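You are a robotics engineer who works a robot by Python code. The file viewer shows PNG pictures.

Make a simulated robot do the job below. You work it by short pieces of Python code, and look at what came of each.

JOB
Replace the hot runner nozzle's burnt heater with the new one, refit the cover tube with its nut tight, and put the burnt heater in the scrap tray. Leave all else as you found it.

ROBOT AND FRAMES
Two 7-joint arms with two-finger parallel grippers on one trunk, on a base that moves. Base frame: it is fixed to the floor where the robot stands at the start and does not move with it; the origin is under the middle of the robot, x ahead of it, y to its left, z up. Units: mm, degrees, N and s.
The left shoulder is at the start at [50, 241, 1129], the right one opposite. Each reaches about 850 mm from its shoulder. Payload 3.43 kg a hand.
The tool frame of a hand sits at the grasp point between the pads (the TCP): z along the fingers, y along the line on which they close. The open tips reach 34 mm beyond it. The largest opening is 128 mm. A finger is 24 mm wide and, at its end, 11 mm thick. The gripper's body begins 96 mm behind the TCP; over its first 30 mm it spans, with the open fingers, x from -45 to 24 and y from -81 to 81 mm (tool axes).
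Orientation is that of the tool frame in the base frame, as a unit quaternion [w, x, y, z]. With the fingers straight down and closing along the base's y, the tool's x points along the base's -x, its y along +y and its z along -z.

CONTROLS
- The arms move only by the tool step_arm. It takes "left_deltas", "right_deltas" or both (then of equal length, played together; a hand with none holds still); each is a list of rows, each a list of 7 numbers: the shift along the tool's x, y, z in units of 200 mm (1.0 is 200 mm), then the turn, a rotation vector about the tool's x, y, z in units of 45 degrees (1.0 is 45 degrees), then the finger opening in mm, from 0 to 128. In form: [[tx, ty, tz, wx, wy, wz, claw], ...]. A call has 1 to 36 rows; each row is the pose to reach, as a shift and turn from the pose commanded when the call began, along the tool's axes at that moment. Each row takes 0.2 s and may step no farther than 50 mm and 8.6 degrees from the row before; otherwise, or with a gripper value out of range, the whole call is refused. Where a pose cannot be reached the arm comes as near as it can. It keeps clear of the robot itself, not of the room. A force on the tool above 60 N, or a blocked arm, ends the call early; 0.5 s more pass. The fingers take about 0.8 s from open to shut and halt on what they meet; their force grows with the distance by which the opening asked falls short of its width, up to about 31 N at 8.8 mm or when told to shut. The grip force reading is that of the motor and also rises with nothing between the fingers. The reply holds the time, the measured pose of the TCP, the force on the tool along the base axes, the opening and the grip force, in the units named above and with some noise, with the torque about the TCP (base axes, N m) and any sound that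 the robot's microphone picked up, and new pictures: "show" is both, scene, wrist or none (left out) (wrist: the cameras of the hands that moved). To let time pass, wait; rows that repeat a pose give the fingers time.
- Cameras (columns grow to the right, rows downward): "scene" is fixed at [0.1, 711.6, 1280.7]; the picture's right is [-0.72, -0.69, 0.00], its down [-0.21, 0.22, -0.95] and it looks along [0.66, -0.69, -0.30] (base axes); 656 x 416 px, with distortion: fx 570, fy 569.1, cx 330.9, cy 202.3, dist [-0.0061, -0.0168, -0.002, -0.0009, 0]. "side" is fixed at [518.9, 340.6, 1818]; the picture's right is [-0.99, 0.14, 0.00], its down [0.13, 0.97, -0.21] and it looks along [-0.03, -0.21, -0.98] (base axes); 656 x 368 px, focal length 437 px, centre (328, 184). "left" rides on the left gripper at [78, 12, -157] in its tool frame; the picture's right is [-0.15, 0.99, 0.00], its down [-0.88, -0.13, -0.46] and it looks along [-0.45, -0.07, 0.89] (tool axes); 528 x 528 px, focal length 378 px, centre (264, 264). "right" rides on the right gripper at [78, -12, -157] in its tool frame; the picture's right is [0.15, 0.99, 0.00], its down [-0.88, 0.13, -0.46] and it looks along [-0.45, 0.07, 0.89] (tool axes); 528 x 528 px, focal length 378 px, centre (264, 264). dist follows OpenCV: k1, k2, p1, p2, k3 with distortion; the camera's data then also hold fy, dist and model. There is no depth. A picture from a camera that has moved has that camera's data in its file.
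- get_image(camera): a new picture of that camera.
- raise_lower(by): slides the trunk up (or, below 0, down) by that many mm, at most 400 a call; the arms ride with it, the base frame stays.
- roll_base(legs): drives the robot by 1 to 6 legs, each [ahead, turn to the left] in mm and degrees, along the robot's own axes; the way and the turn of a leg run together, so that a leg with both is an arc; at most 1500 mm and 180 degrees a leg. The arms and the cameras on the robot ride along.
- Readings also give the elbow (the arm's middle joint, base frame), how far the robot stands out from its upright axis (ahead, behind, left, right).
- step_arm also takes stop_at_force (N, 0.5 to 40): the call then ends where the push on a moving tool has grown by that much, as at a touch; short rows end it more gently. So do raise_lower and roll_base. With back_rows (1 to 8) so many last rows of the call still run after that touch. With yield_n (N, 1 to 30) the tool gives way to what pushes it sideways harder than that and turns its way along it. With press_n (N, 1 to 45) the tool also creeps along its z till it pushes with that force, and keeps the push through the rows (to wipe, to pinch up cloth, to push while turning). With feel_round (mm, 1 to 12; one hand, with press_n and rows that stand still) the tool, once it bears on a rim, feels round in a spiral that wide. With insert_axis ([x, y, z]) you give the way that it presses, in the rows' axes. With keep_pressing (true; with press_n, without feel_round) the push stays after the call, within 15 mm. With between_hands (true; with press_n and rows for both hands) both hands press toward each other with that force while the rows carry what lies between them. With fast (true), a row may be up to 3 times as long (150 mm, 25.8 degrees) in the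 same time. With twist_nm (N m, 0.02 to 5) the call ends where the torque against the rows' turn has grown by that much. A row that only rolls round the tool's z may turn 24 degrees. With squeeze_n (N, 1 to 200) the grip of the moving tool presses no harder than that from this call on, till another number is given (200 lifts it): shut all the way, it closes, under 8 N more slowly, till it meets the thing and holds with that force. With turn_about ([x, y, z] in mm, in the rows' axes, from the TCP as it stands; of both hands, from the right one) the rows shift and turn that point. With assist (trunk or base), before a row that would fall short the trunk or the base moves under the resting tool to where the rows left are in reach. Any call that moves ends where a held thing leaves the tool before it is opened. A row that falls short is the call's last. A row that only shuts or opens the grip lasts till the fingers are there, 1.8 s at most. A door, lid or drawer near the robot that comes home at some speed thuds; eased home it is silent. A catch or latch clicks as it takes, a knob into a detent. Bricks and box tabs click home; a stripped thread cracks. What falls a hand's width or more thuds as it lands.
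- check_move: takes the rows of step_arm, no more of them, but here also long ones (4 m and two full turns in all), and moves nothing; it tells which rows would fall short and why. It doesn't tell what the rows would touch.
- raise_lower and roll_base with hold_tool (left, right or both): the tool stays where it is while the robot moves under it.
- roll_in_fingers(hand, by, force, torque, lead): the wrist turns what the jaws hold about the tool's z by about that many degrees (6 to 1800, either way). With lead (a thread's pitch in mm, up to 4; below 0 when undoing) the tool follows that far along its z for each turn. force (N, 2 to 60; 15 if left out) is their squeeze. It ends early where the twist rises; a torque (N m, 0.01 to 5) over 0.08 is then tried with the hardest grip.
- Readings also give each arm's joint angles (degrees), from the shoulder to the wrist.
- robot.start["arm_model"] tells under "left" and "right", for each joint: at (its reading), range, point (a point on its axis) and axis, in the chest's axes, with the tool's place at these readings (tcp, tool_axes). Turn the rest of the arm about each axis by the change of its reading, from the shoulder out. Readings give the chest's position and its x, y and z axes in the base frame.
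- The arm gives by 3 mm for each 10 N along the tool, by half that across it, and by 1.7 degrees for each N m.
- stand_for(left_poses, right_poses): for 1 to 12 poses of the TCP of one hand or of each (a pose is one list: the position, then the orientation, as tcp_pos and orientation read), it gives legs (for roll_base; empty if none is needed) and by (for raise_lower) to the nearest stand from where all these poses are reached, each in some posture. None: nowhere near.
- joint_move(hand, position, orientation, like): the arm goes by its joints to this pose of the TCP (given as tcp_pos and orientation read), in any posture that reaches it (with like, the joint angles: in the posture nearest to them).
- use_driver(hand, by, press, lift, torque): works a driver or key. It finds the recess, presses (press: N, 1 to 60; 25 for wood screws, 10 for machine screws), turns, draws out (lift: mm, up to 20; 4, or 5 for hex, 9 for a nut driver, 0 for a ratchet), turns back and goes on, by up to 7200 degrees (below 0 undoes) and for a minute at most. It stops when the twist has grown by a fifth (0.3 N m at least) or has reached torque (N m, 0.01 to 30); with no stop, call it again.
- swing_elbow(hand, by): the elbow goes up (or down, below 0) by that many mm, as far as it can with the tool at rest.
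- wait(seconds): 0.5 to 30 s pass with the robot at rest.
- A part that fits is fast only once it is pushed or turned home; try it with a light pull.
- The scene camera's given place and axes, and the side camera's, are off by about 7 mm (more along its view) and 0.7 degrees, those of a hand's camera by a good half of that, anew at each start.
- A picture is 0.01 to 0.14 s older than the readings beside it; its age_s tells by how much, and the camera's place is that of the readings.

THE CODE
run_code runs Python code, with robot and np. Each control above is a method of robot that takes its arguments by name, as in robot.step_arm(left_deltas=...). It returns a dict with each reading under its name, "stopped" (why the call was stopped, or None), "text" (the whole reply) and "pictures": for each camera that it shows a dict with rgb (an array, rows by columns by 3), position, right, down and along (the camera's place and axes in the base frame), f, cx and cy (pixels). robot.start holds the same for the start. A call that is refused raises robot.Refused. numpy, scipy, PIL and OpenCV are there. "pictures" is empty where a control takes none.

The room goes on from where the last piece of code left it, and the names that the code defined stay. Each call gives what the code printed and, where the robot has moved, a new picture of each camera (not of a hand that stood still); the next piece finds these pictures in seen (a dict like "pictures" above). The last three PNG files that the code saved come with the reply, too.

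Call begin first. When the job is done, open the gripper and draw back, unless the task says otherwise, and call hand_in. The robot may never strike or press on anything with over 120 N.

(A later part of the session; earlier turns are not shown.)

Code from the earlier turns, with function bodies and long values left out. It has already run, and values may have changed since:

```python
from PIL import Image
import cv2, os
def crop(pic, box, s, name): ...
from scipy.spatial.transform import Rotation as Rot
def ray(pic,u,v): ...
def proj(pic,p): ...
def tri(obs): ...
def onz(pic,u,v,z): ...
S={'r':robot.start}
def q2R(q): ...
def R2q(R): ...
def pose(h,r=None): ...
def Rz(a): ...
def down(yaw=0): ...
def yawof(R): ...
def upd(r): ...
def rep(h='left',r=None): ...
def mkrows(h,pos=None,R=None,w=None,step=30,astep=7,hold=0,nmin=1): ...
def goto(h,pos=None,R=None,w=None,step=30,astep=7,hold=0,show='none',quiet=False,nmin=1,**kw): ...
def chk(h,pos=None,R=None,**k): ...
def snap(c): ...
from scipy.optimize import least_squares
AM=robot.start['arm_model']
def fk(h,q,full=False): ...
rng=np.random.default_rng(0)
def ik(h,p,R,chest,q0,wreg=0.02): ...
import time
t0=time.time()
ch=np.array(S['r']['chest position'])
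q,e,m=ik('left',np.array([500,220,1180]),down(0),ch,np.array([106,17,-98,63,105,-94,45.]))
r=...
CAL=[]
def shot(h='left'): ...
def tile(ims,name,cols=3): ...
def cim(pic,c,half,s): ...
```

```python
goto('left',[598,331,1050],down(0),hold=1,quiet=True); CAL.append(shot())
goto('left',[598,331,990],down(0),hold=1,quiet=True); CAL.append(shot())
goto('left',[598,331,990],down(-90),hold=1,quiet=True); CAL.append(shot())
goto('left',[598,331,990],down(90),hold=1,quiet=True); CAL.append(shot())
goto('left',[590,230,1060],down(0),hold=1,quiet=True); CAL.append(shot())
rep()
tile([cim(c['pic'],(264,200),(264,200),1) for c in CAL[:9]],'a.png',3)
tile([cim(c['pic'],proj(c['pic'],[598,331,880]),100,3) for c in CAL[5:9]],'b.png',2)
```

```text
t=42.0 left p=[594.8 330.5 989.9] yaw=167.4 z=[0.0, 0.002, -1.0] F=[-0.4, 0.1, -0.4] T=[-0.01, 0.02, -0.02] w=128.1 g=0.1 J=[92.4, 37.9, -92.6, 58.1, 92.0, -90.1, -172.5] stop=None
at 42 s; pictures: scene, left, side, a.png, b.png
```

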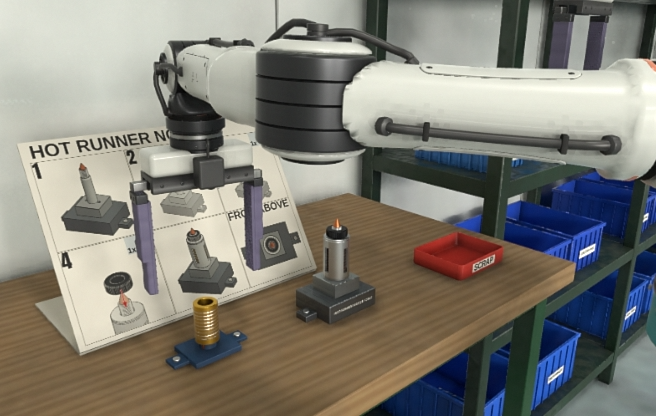

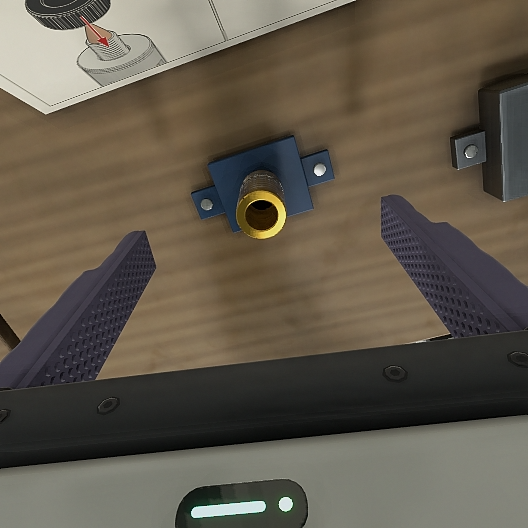

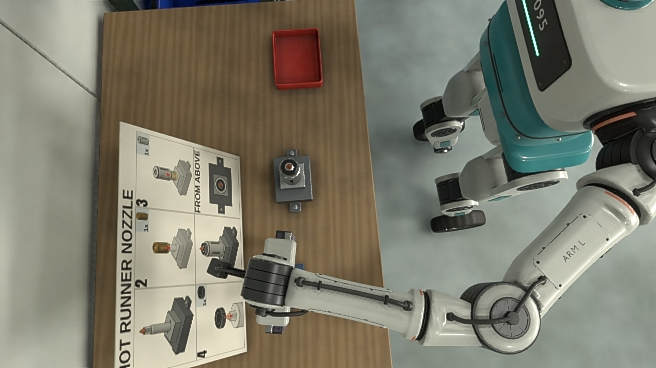

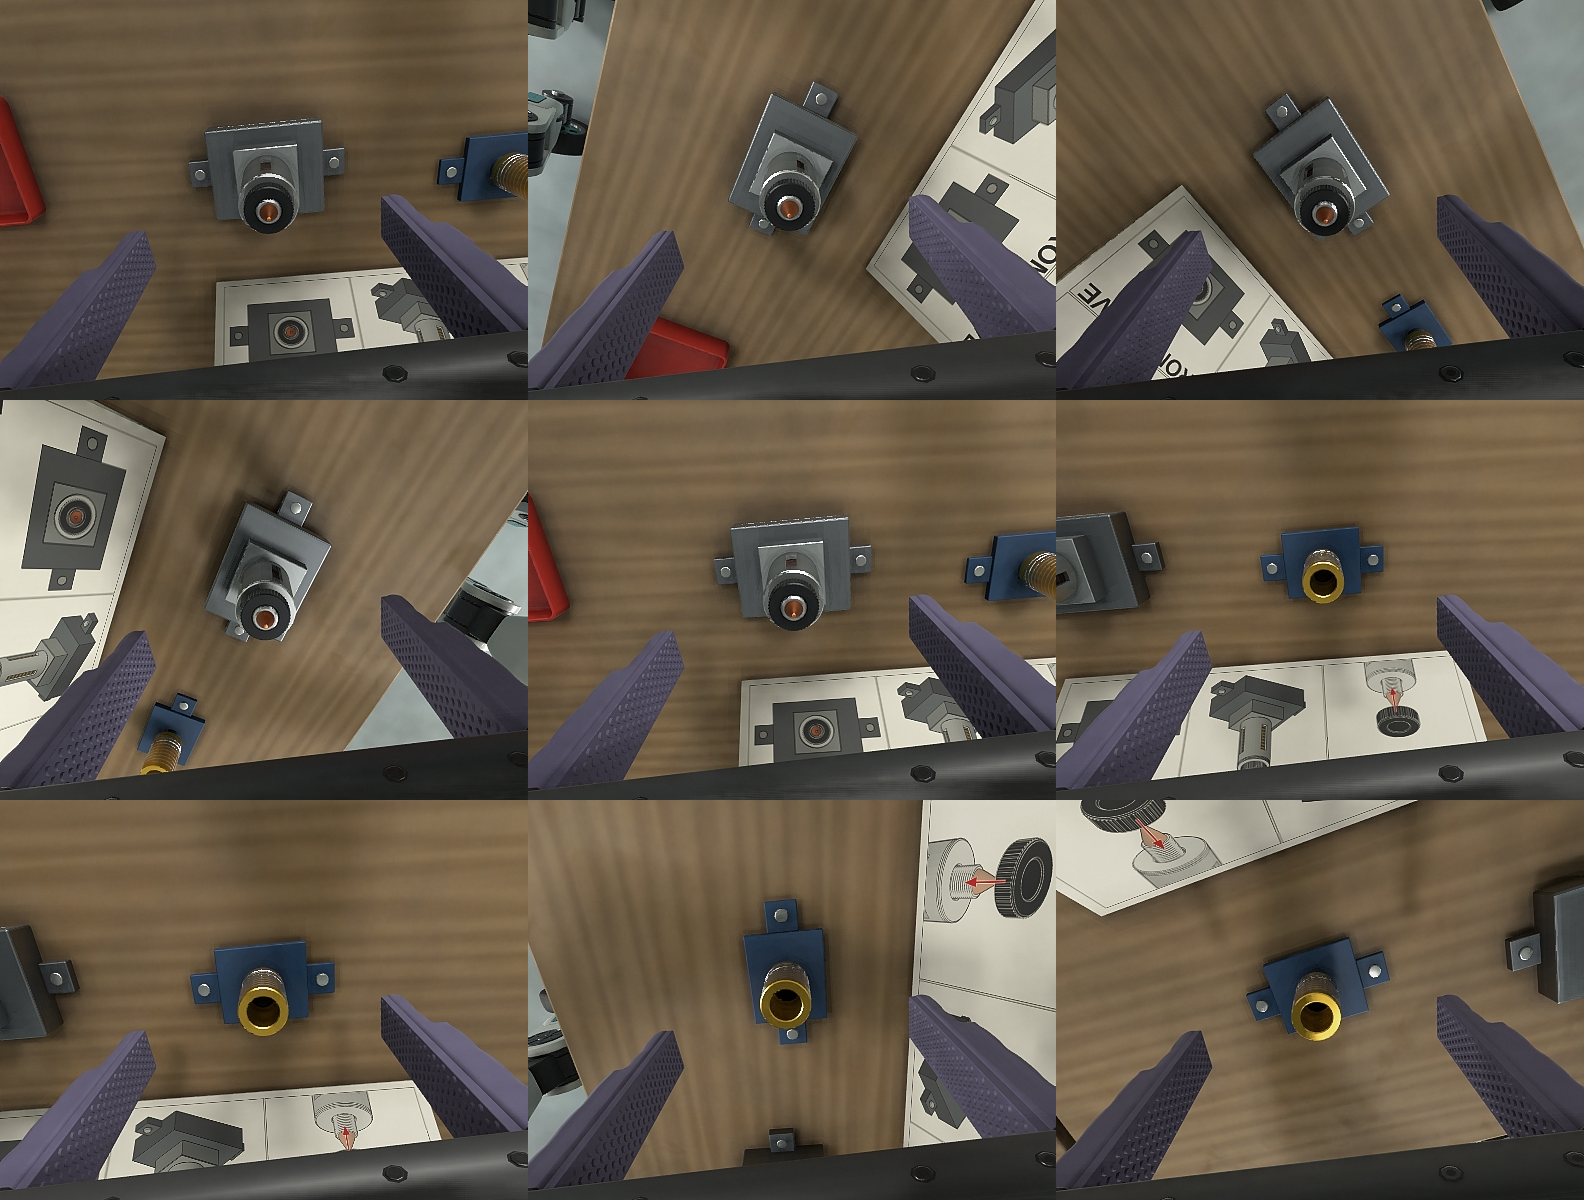

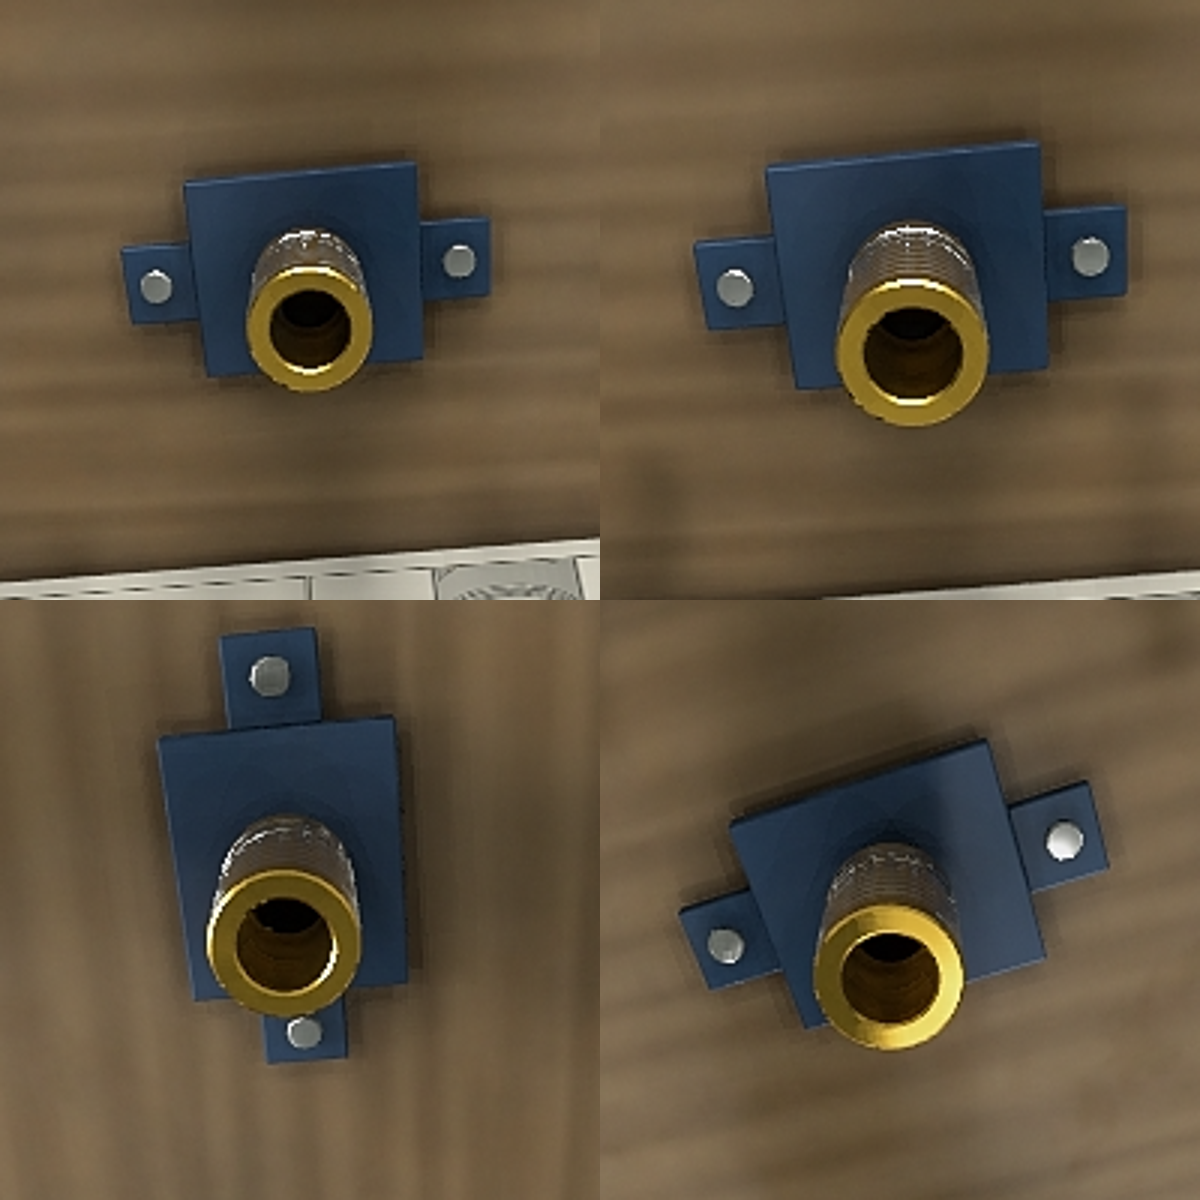

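```python
CAL=CAL[:9]
goto('left',[596,331,1040],down(-100),quiet=True)
goto('left',[590,230,1060],down(0),hold=1); CAL.append(shot())
# hand-picked pixel guesses
G={0:dict(nR=(200,174.5),nL=(334,162.5),bR=(451.5,172.5),tip=(269,218.7)),
   1:dict(nL=(821-528,99),nR=(764-528,223),tip=(164+(891-600)/3,180+106/3)),
   2:dict(nR=(1283-1056,111.5),nL=(1359-1056,223),bR=(1396-1056,307.5),tip=(164+318/3,180+122/3)),
   3:dict(nR=(295.5,108),nL=(239,231),bR=(183.5,306),tip=(164+306/3,180+138/3)),
   4:dict(nR=(725.5-528,172),nL=(861-528,160),bR=(979-528,171)),
   5:dict(nL=(1146.5-1056,157.5),bR=(1272-1056,168.5),bL=(1373.5-1056,160)),
   6:dict(nL=(56.5,178.5),bR=(204,189.5),bL=(322.5,179.5)),
   7:dict(bL=(781-528,115.5),bR=(792.5-528,234),nL=(781.5-528,343)),
   8:dict(bL=(1261.5-1056,206),bR=(1374.5-1056,171.5),nL=(1526-1056,153.5))}
ims=[]
from PIL import ImageDraw
def refine(pic,u,v,rad):
    g=pic['rgb'].astype(float).mean(2)
    s=8; H=int(rad+5); u0,v0=int(round(u)),int(round(v))
    a=cv2.resize(g[v0-H:v0+H+1,u0-H:u0+H+1],None,fx=s,fy=s,interpolation=cv2.INTER_CUBIC)
    a=np.minimum(a,np.percentile(a[(H-2)*s:(H+3)*s,(H-2)*s:(H+3)*s],30))
    yy,xx=np.mgrid[:a.shape[0],:a.shape[1]]; best=None
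    for du in np.arange(-2,2.01,.25):
        for dv in np.arange(-2,2.01,.25):
            rr=np.hypot(xx-((H+.5+du)*s-.5),yy-((H+.5+dv)*s-.5))/s
            sc=a[rr<rad].mean()-a[(rr>rad)&(rr<rad+1.8)].mean()
            if best is None or sc>best[0]: best=(sc,u0+du+.5,v0+dv+.5)
    return best[1:]
OBS=[]
for i,d in G.items():
    for n,(u,v) in d.items():
        pic=CAL[i]['pic']
        if n!='tip':
            o,dd=ray(pic,u,v); dist=(onz(pic,u,v,853)-o)@pic['along']
            u,v=refine(pic,u-.5,v-.5,378*4/dist)
        OBS.append((i,n,u,v))
        im=cim(pic,(u,v),12,8); dr=ImageDraw.Draw(im); cx=(u-round(u)+12)*8; cy=(v-round(v)+12)*8
        dr.line((cx-6,cy,cx+6,cy),fill='red'); dr.line((cx,cy-6,cx,cy+6),fill='red'); dr.text((2,2),f'{i}{n}'); ims.append(im)
tile(ims,'a.png',8)
```

```text
t=48.7 left p=[ 589.8  231.  1060.1] yaw=0.5 z=[-0.0, 0.004, -1.0] F=[-0.2, -0.8, 0.1] T=[-0.02, 0.0, -0.02] w=128.1 g=0.1 J=[101.2, 28.6, -94.4, 61.0, 97.8, -95.7, 32.8] stop=None
    ["left joints allow a turn about the tool's z of: [200.0, -140.0]"]
at 49 s; pictures: scene, left, side, a.png
```

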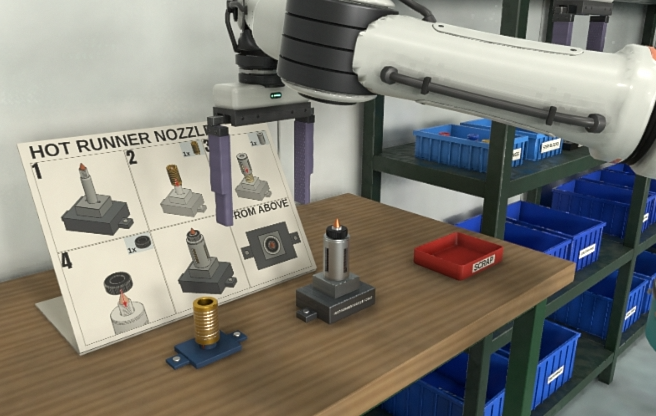

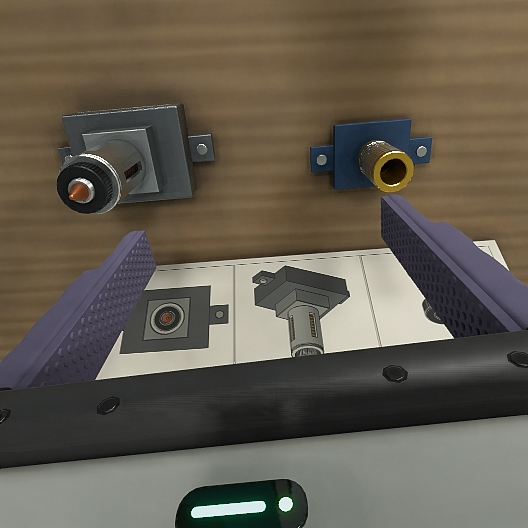

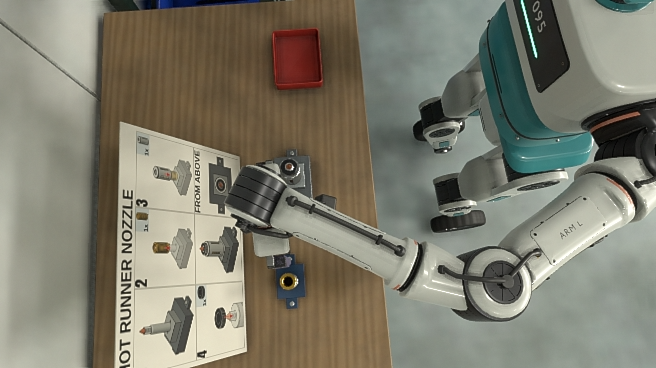

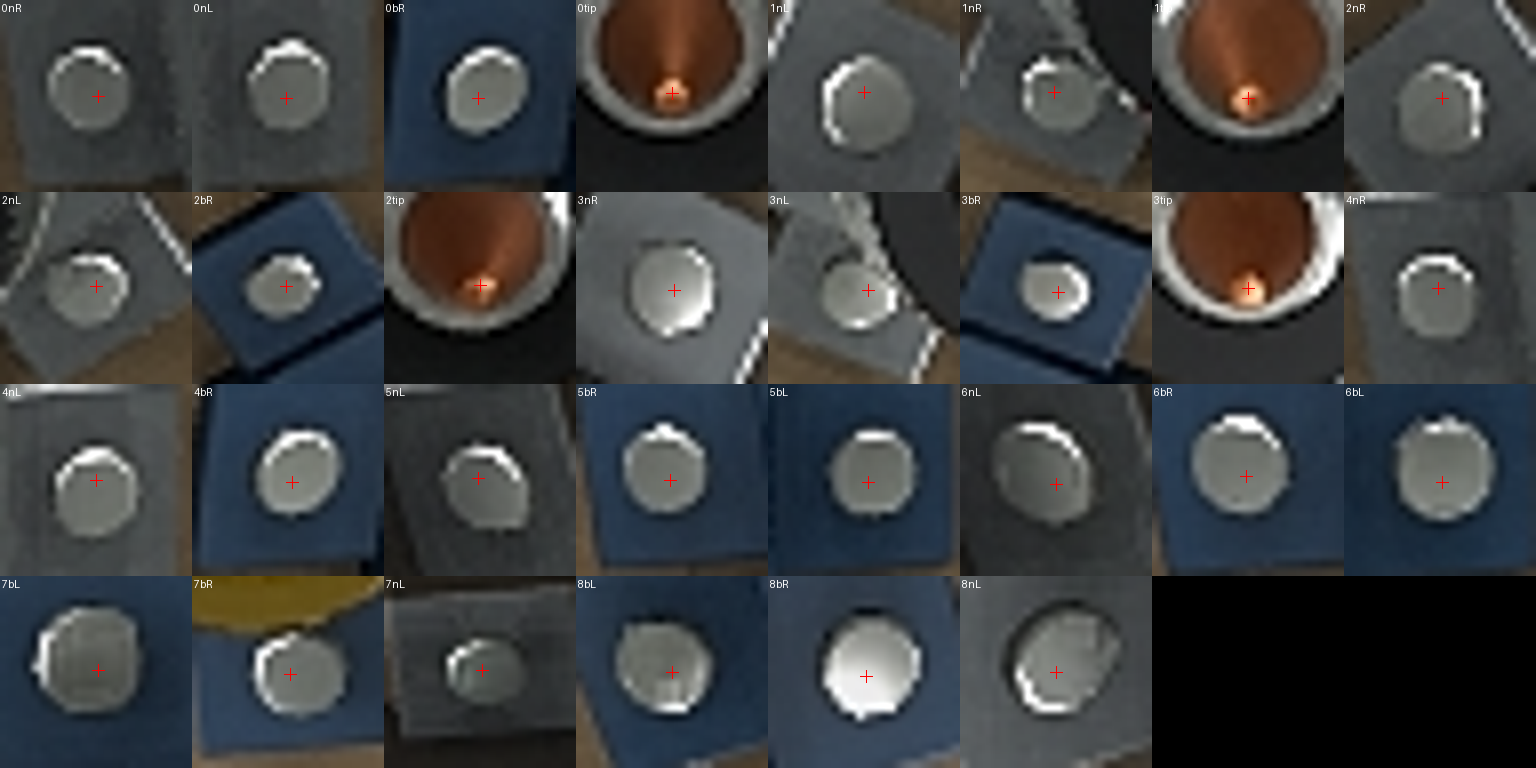

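```python
corr=[(-9,-7),(3,-11),(9,-9),(0,4),(3,11),(7,3),(0,4),(-1,11),(-7,4),(-3,0),(1,3),(-2,-1),(-8,3),(-3,-2),(0,2),(-1,8),(0,12),(6,-10),(8,9),(-6,-10),(5,-10),(-13,-12),(-7,-11),(3,-13),(-10,-10),(9,1),(3,1),(-8,-5),(6,-10),(9,-11)]
OB=[(i,n,u+c[0]/8,v+c[1]/8) for (i,n,u,v),c in zip(OBS,corr)]
OB+=[(9,'nL',202,149.3),(9,'bR',322,160),(9,'bL',421.7,151.3),(9,'tip',72,197.5)]
names=['nR','nL','bR','bL','tip']
X0=np.array([[560,50,854],[568,174,854],[595,285,851],[601,379,851],[563,113,993.]])
def camM(pic): return np.stack([pic['right'],pic['down'],pic['along']],1)
Cn=np.mean([c['R'].T@camM(c['pic']) for c in CAL],0); U,_,Vt=np.linalg.svd(Cn); Cn=U@Vt
tn=np.mean([c['R'].T@(c['pic']['position']-c['p']) for c in CAL],0); print(tn,Cn)
def fixpic(c,x,mode):
    pic=dict(c['pic'])
    if mode=='pic': M=camM(pic); o=pic['position']
    else: M=c['R']@Cn; o=c['p']+c['R']@tn
    pic['position']=o+M@x[:3]; M=M@Rot.from_rotvec(np.radians(x[3:6])).as_matrix()
    pic['right'],pic['down'],pic['along']=M.T
    return pic
SOL={}
for mode in ('pic','tcp'):
    def f(x):
        X=x[6:].reshape(-1,3); res=[]
        pics=[fixpic(c,x,mode) for c in CAL]
        for i,n,u,v in OB: res+=list((proj(pics[i],X[names.index(n)])-[u,v])/0.7)
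        return np.r_[res,x[:3]/3,x[3:6]/0.4]
    s=least_squares(f,np.r_[np.zeros(6),X0.ravel()]); SOL[mode]=s.x
    print(mode,'rms px',np.sqrt(np.mean(s.fun[:-6]**2))*.7,s.x[:6]); print(s.x[6:].reshape(-1,3))
    print(np.sqrt(np.diag(np.linalg.inv(s.jac.T@s.jac))))
    print([(o[0],o[1],np.round(e*.7,1).tolist()) for o,e in zip(OB,s.fun[:-6].reshape(-1,2))])
```

```text
[  77.58   11.29 -157.03] [[-0.15 -0.88 -0.45]
 [ 0.99 -0.13 -0.07]
 [-0.   -0.46  0.89]]
pic rms px 0.6504748302115044 [-0.45 -2.31 -1.04  0.11  0.13  0.03]
[[558.4   53.99 857.2 ]
 [565.86 177.83 857.7 ]
 [592.71 287.34 852.74]
 [598.5  381.46 851.4 ]
 [562.13 115.73 990.27]]
[0.57 1.53 2.68 0.14 0.1  0.07 0.33 0.36 3.46 0.22 0.23 3.06 0.23 0.24 3.09 0.29 0.31 3.22 0.22 0.22 3.06]
[(0, 'nR', [0.4, -0.6]), (0, 'nL', [0.6, -0.7]), (0, 'bR', [0.7, -0.5]), (0, 'tip', [0.3, -0.4]), (1, 'nL', [0.3, 0.3]), (1, 'nR', [-0.1, 0.1]), (1, 'tip', [1.0, 0.9]), (2, 'nR', [0.2, 0.3]), (2, 'nL', [0.0, -0.4]), (2, 'bR', [0.0, -0.4]), (2, 'tip', [-0.4, 0.5]), (3, 'nR', [-0.3, -0.1]), (3, 'nL', [-0.4, -0.2]), (3, 'bR', [-0.0, -0.5]), (3, 'tip', [-0.3, 0.0]), (4, 'nR', [-0.7, 0.3]), (4, 'nL', [-0.7, 0.4]), (4, 'bR', [-0.5, 0.6]), (5, 'nL', [-0.0, 1.6]), (5, 'bR', [-0.0, 1.4]), (5, 'bL', [0.1, 1.3]), (6, 'nL', [0.4, -0.4]), (6, 'bR', [0.3, -0.3]), (6, 'bL', [-0.1, -0.6]), (7, 'bL', [0.1, 0.7]), (7, 'bR', [0.2, 1.0]), (7, 'nL', [0.5, 1.1]), (8, 'bL', [-0.6, -0.5]), (8, 'bR', [-0.7, 0.2]), (8, 'nL', [-0.5, 0.5]), (9, 'nL', [0.1, -1.5]), (9, 'bR', [0.2, -1.3]), (9, 'bL', [0.4, -1.3]), (9, 'tip', [-0.4, -1.7])]
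tcp rms px 0.6729583469042799 [-0.29 -1.64 -1.62  0.26 -0.02  0.23]
[[556.89  52.8  856.68]
 [564.82 177.24 857.4 ]
 [592.14 286.53 852.71]
 [598.17 380.51 852.98]
 [560.67 115.29 989.97]]
[0.57 1.54 2.68 0.14 0.1  0.07 0.33 0.37 3.49 0.22 0.23 3.06 0.23 0.24 3.08 0.28 0.31 3.21 0.22 0.22 3.07]
[(0, 'nR', [0.1, -0.7]), (0, 'nL', [0.5, -0.7]), (0, 'bR', [-0.0, -0.2]), (0, 'tip', [0.7, -1.7]), (1, 'nL', [-0.1, 1.5]), (1, 'nR', [-0.1, 1.0]), (1, 'tip', [0.5, 0.7]), (2, 'nR', [0.1, 0.7]), (2, 'nL', [-0.1, 0.5]), (2, 'bR', [-0.4, 0.8]), (2, 'tip', [-0.3, 0.8]), (3, 'nR', [0.1, -0.6]), (3, 'nL', [-0.3, -0.1]), (3, 'bR', [-0.1, -0.4]), (3, 'tip', [0.0, -0.5]), (4, 'nR', [0.6, -0.3]), (4, 'nL', [0.6, -0.6]), (4, 'bR', [0.5, -0.7]), (5, 'nL', [1.1, -0.5]), (5, 'bR', [1.1, -0.5]), (5, 'bL', [1.5, -0.5]), (6, 'nL', [-1.1, 0.4]), (6, 'bR', [-1.2, 0.7]), (6, 'bL', [-1.2, 0.9]), (7, 'bL', [-0.4, -0.6]), (7, 'bR', [0.0, -0.9]), (7, 'nL', [0.4, -1.1]), (8, 'bL', [0.3, 0.4]), (8, 'bR', [0.1, 0.4]), (8, 'nL', [0.0, 0.5]), (9, 'nL', [-0.7, 0.4]), (9, 'bR', [-1.1, 0.3]), (9, 'bL', [-0.7, 0.3]), (9, 'tip', [-0.5, 0.1])]
at 49 s; pictures: none, as the robot has not moved
```

```python
NZ=np.array([560.8,115.1]); HT=np.array([595.2,333.5])
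def side_R(az,pitch):
    # fingers point along azimuth az, pitched down; camera on the under side
    z=np.array([np.cos(np.radians(az))*np.cos(np.radians(pitch)),np.sin(np.radians(az))*np.cos(np.radians(pitch)),-np.sin(np.radians(pitch))])
    y=np.array([-np.sin(np.radians(az)),np.cos(np.radians(az)),0]); x=np.cross(y,z)
    return np.stack([x,y,z],1)
ch=np.array(S['r']['chest position'])
rg=np.array(AM['right']['range'])
for az in (45,65,85):
    R=side_R(az,40); p=np.r_[NZ-130*np.array([np.cos(np.radians(az)),np.sin(np.radians(az))]),960]
    sols=[]
    for k in range(6):
        q,e,m=ik('right',p,R,ch,rng.uniform(rg[:,0],rg[:,1]) if k else np.array(S['r']['right_joint angles']))
        if e<1 and not any(np.abs(q-s[0]).max()<10 for s in sols): sols.append((q,m))
    for q,m in sols: print(az,p,q,round(m,1),'elbow',fk('right',q,True)[2][3]+ch,'wrist',fk('right',q,True)[2][5]+ch)
    chk('right',p,R)
print(S['r']['right_joint angles'])
```

```text
45 [468.88  23.18 960.  ] [  73.99   34.77  -92.72  120.84 -147.43   52.65 -123.03] 16.6 elbow [ 305.71 -402.34 1134.98] wrist [ 341.05 -104.73 1111.65]
45 [468.88  23.18 960.  ] [ 54.57  32.55 -71.95 120.82  32.73 -61.81  40.14] 23.2 elbow [ 275.11 -392.73 1056.89] wrist [ 341.05 -104.62 1111.73]
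every row is in reach
65 [505.86  -2.72 960.  ] [  96.36   37.19 -116.29  106.11  -99.07   17.24 -170.63] 1.4 elbow [ 307.43 -415.04 1228.97] wrist [ 429.41 -166.61 1111.63]
65 [505.86  -2.72 960.  ] [  31.27   16.97  -29.38  106.12 -125.83   76.71  158.06] 13.9 elbow [ 220.58 -323.09  962.42] wrist [ 429.41 -166.6  1111.64]
65 [505.86  -2.72 960.  ] [ 53.37  36.59 -61.85 106.07  68.55 -51.51  -6.87] 37.9 elbow [ 264.08 -412.58 1062.06] wrist [ 429.5  -166.56 1111.74]
every row is in reach
85 [549.47 -14.41 960.  ] [ 110.5    17.23 -147.     79.2  -157.01  -36.11 -107.28] 0.0 elbow [ 336.49 -323.39 1298.31] wrist [ 533.78 -194.55 1111.65]
85 [549.47 -14.41 960.  ] [ 57.83  27.79 -55.78  79.18  95.24 -65.32 -50.14] 49.7 elbow [ 294.93 -371.86 1068.67] wrist [ 533.79 -194.5  1111.71]
right hand would fall short: row 9, 10, 11, 12, 13, 14 (row 9: joint 7 at its end (1 is at the shoulder); short by 9.0 mm and 2.0 degrees; another posture of the arm reaches the last pose; with assist the robot looks for a place from which the rows are in reach)
[126.7, 54.6, -92.8, 106.1, -61.0, 109.5, -124.0]
at 49 s; pictures: scene, side
```

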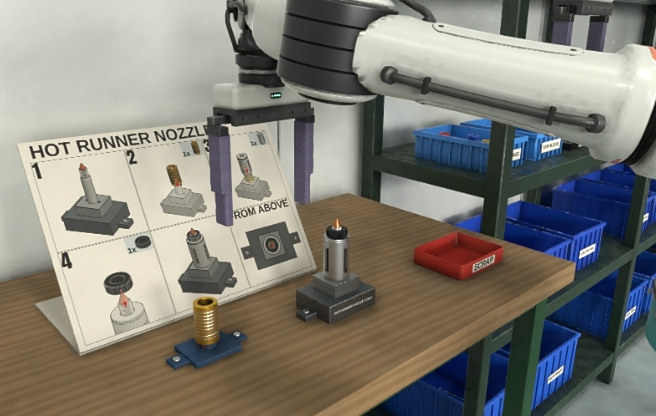

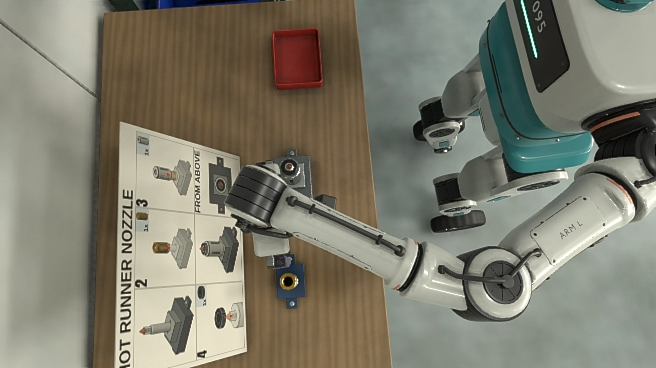

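```python
pr=snap('right'); ps=snap('scene')
Image.fromarray(pr['rgb']).resize((1056,1056),Image.BICUBIC).save('a.png')
for uv in [(208,103),(176,355),(520,175)]: print('table',onz(pr,*uv,845))
for uv in [(270,198),(369,214),(347,290),(253,273)]: print('tray',onz(pr,*uv,872))
for z in (900,1000,1100,1200): print(z,onz(pr,150,235,z),onz(pr,85,335,z),onz(ps,503,130,z))
for uv in [(150,235),(85,335),(190,165)]:
    o1,d1=ray(pr,*uv); o2,d2=ray(ps,503,130)
    t=np.linalg.solve(np.stack([d1[:2],-d2[:2]],1),(o2-o1)[:2]); print(o1+d1*t[0])
```

```text
table [ 348.18 -335.25  845.  ]
table [ 759.08 -358.19  845.  ]
table [376.5   91.13 845.  ]
tray [ 449.57 -241.63  872.  ]
tray [ 452.13 -106.01  872.  ]
tray [ 572.91 -106.1   872.  ]
tray [ 564.68 -248.87  872.  ]
900 [ 513.1  -390.77  900.  ] [ 691.08 -485.62  900.  ] [  961.9  -1204.43   900.  ]
1000 [ 466.87 -364.8  1000.  ] [ 605.9  -438.89 1000.  ] [ 709.26 -701.14 1000.  ]
1100 [ 420.65 -338.83 1100.  ] [ 520.72 -392.16 1100.  ] [ 456.62 -197.85 1100.  ]
1200 [ 374.43 -312.85 1200.  ] [ 435.55 -345.42 1200.  ] [ 203.98  305.44 1200.  ]
[ 569.32 -422.37  778.36]
[ 566.87 -417.47 1045.83]
[ 584.84 -453.28  211.13]
at 49 s; pictures: a.png
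```

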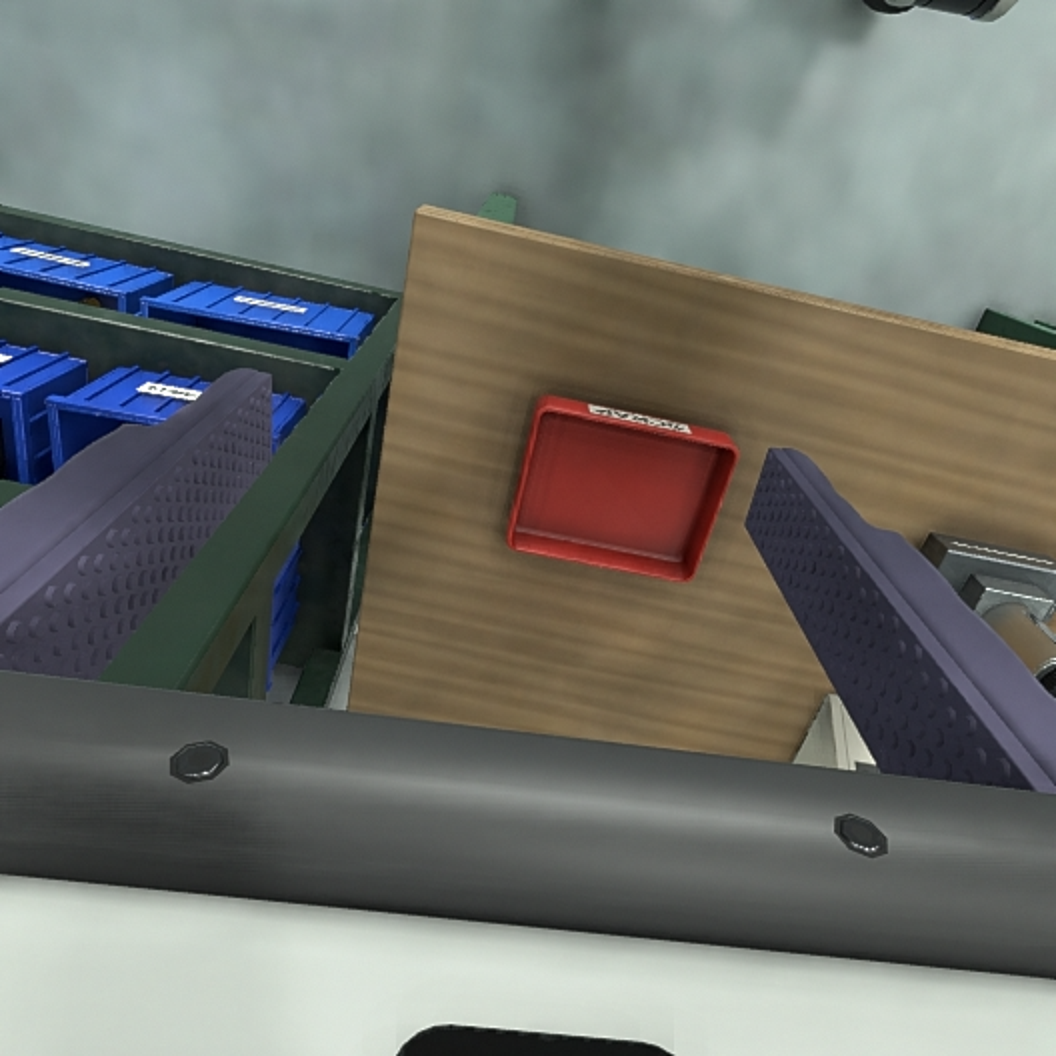

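```python
def view_pose(c,az,dist,z,pitch=40):
    return np.r_[np.array(c[:2])-dist*np.array([np.cos(np.radians(az)),np.sin(np.radians(az))]),z], side_R(az,pitch)
p,R=view_pose(NZ,48,120,955)
goto('right',p+[0,0,60],R,step=25,astep=5)
goto('right',p,R,hold=1)
c=shot('right'); RC=[c]
def big(pic,c,half,s,name,rot=0):
    im=cim(pic,c,half,s)
    if rot: im=im.rotate(rot,Image.BICUBIC)
    im.save(name)
big(c['pic'],proj(c['pic'],[*NZ,925]),120,5,'a.png',180)
print(S['r']['right_elbow'],S['r']['chest position'])
```

```text
t=52.6 right p=[ 482.2   28.5 1015.5] yaw=48.3 z=[0.511, 0.57, -0.643] F=[-0.6, 0.1, 0.3] T=[-0.02, -0.03, -0.01] w=128.3 g=0.1 J=[90.8, 34.4, -100.3, 119.3, -134.9, 45.3, -123.0] stop=None
    ["right joints allow a turn about the tool's z of: [360.0, -110.0]"]
t=53.5 right p=[480.7  24.8 953.1] yaw=47.9 z=[0.51, 0.572, -0.642] F=[-0.3, -0.2, 1.1] T=[0.02, 0.06, 0.0] w=128.3 g=0.1 J=[82.2, 34.0, -103.3, 116.7, -147.0, 42.4, -119.6] stop=None
    ["right joints allow a turn about the tool's z of: [290.0, -90.0]"]
[315.0, -399.1, 1175.7] [1.1, -0.3, 1216.8]
at 54 s; pictures: scene, right, side, a.png
```

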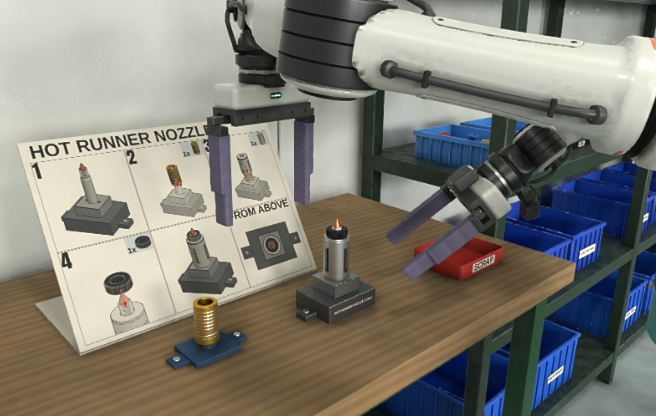

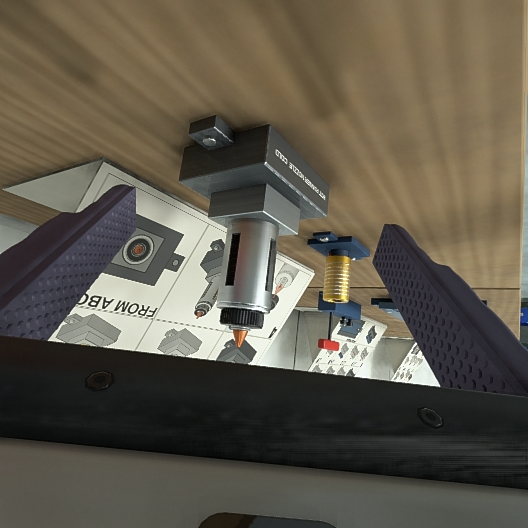

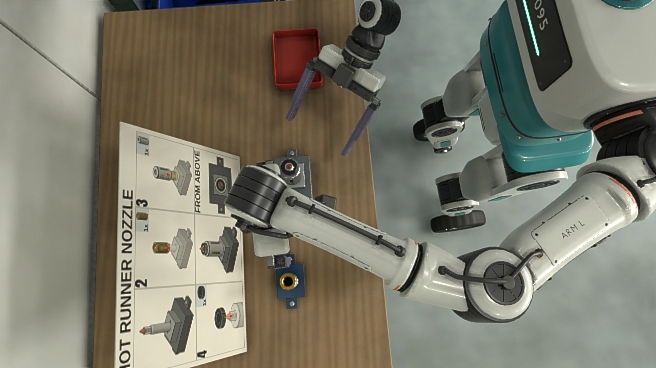

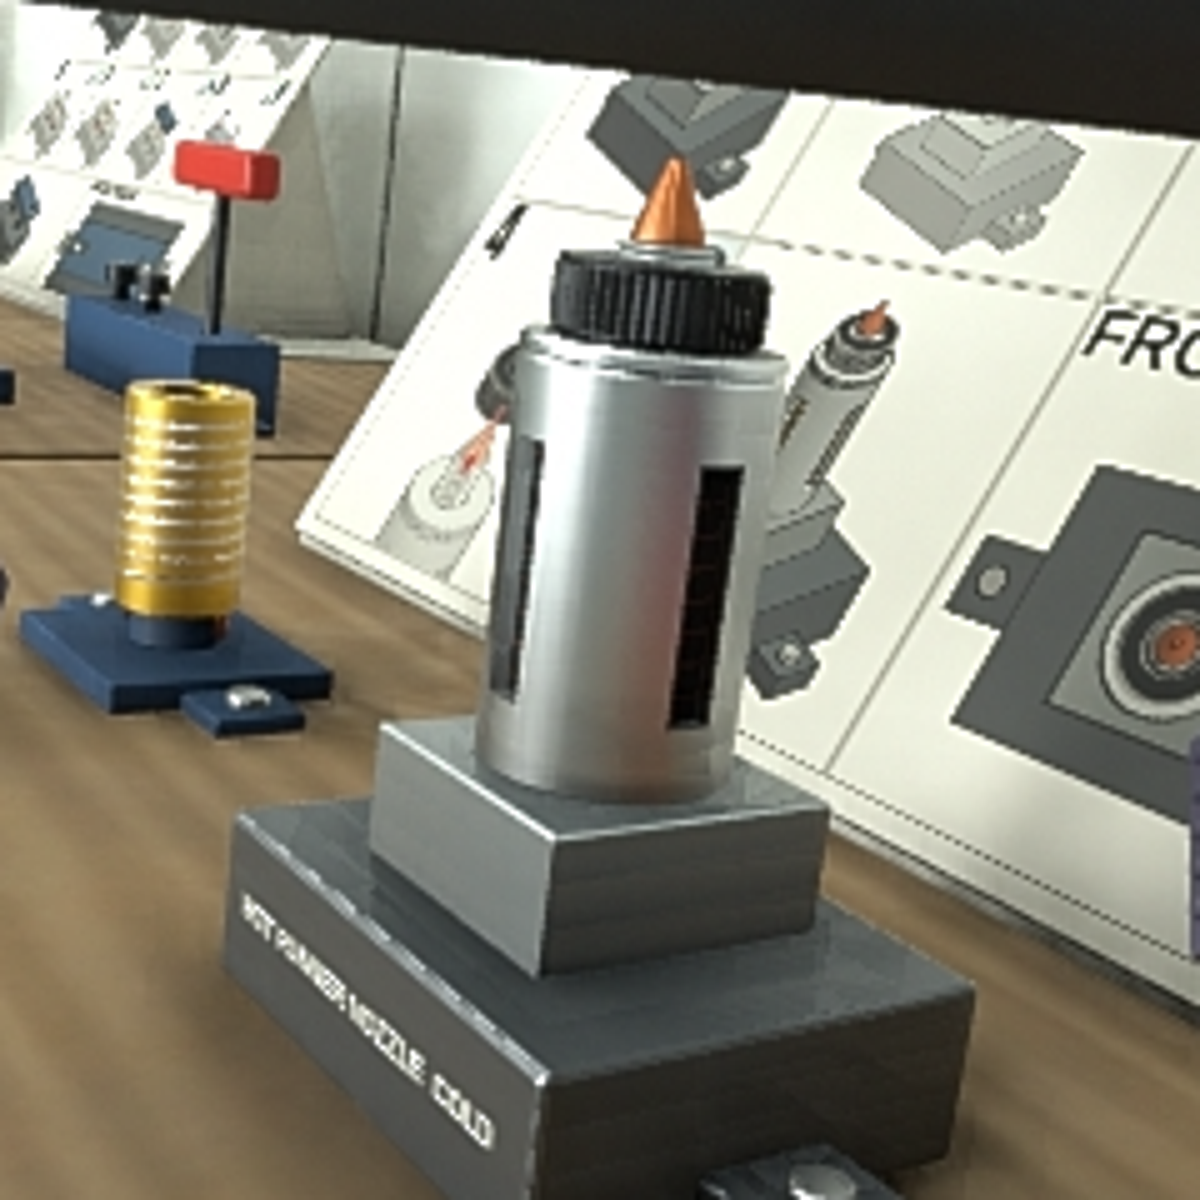

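```python
def rect(pic,c,z0,z1,hw=35,s=8,grid=True,gamma=1.0):
    c=np.array(c[:2],float); d=c-pic['position'][:2]; d/=np.linalg.norm(d); e=np.array([d[1],-d[0]])
    a=(np.arange(int(2*hw*s))+.5)/s-hw; z=z1-(np.arange(int((z1-z0)*s))+.5)/s
    A,Z=np.meshgrid(a,z); Pp=np.stack([c[0]+A*e[0],c[1]+A*e[1],Z],-1).reshape(-1,3)
    uv=proj(pic,Pp).reshape(*A.shape,2).astype(np.float32)-.5
    img=cv2.remap(pic['rgb'],uv[...,0],uv[...,1],cv2.INTER_CUBIC)
    if gamma!=1: img=(255*(img/255.)**gamma).astype(np.uint8)
    im=Image.fromarray(img); dr=ImageDraw.Draw(im)
    if grid:
        for zz in range(int(np.ceil(z0/5)*5),int(z1)+1,5):
            y=(z1-zz)*s; dr.line((0,y,14 if zz%10==0 else 7,y),fill=(255,0,0)); dr.line((im.width-10,y,im.width,y),fill=(255,0,0))
            if zz%10==0: dr.text((16,y-5),str(zz),fill=(255,0,0))
        for aa in range(-int(hw//5*5),int(hw)+1,5):
            x=(aa+hw)*s; dr.line((x,0,x,16 if aa==0 else 8),fill=(255,0,0)); dr.line((x,im.height-(16 if aa==0 else 8),x,im.height),fill=(255,0,0))
    return im
pic=RC[0]['pic']; print(pic['position'])
tile([rect(pic,NZ,870,1000),rect(snap('scene'),NZ,870,1000),rect(pic,HT,830,960)],'a.png',3)
```

```text
[ 375.8 -108.4  995.7]
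at 54 s; pictures: a.png
```

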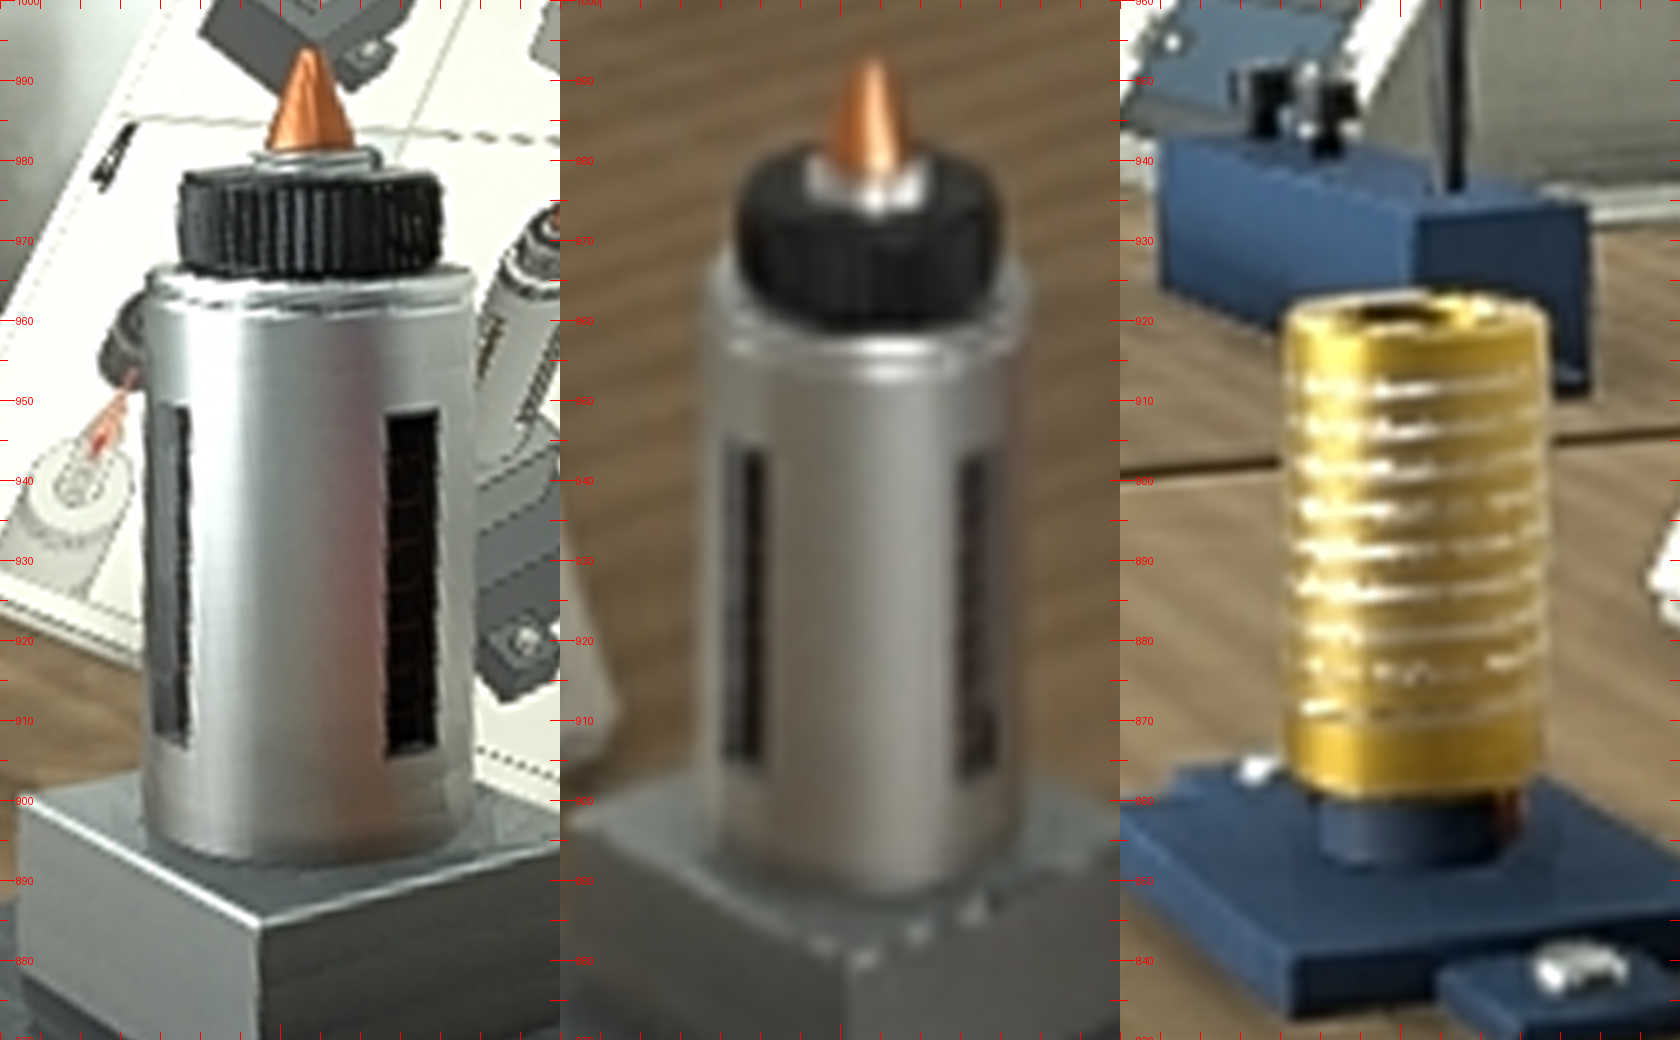

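```python
def fine(h,pos,R,w=None,tol=0.35,n=3,**kw):
    for k in range(n):
        goto(h,pos,R,w,hold=2,quiet=True,**kw)
        p,Rm=pose(h)
        if np.linalg.norm(p-pos)<tol and np.degrees(Rot.from_matrix(Rm.T@R).magnitude())<0.2: break
    rep(h)
goto('left',[*NZ,1060],down(50),w=50,quiet=True)
fine('left',np.r_[NZ,1012],down(50),w=44)
c=shot('left'); pr=snap('right')
tile([rect(pr,NZ,930,1020,hw=45),cim(c['pic'],(264,245),90,4)],'a.png',2)
```

```text
t=58.6 left p=[ 559.7  114.9 1011.2] yaw=50.3 z=[0.004, -0.005, -1.0] F=[-0.1, -0.9, 0.2] T=[0.02, 0.0, -0.03] w=44.0 g=0.0 J=[96.7, 20.1, -95.6, 69.4, 97.0, -88.8, 99.1] stop=None
    ["left joints allow a turn about the tool's z of: [270.0, -70.0]"]
at 59 s; pictures: scene, left, side, a.png
```

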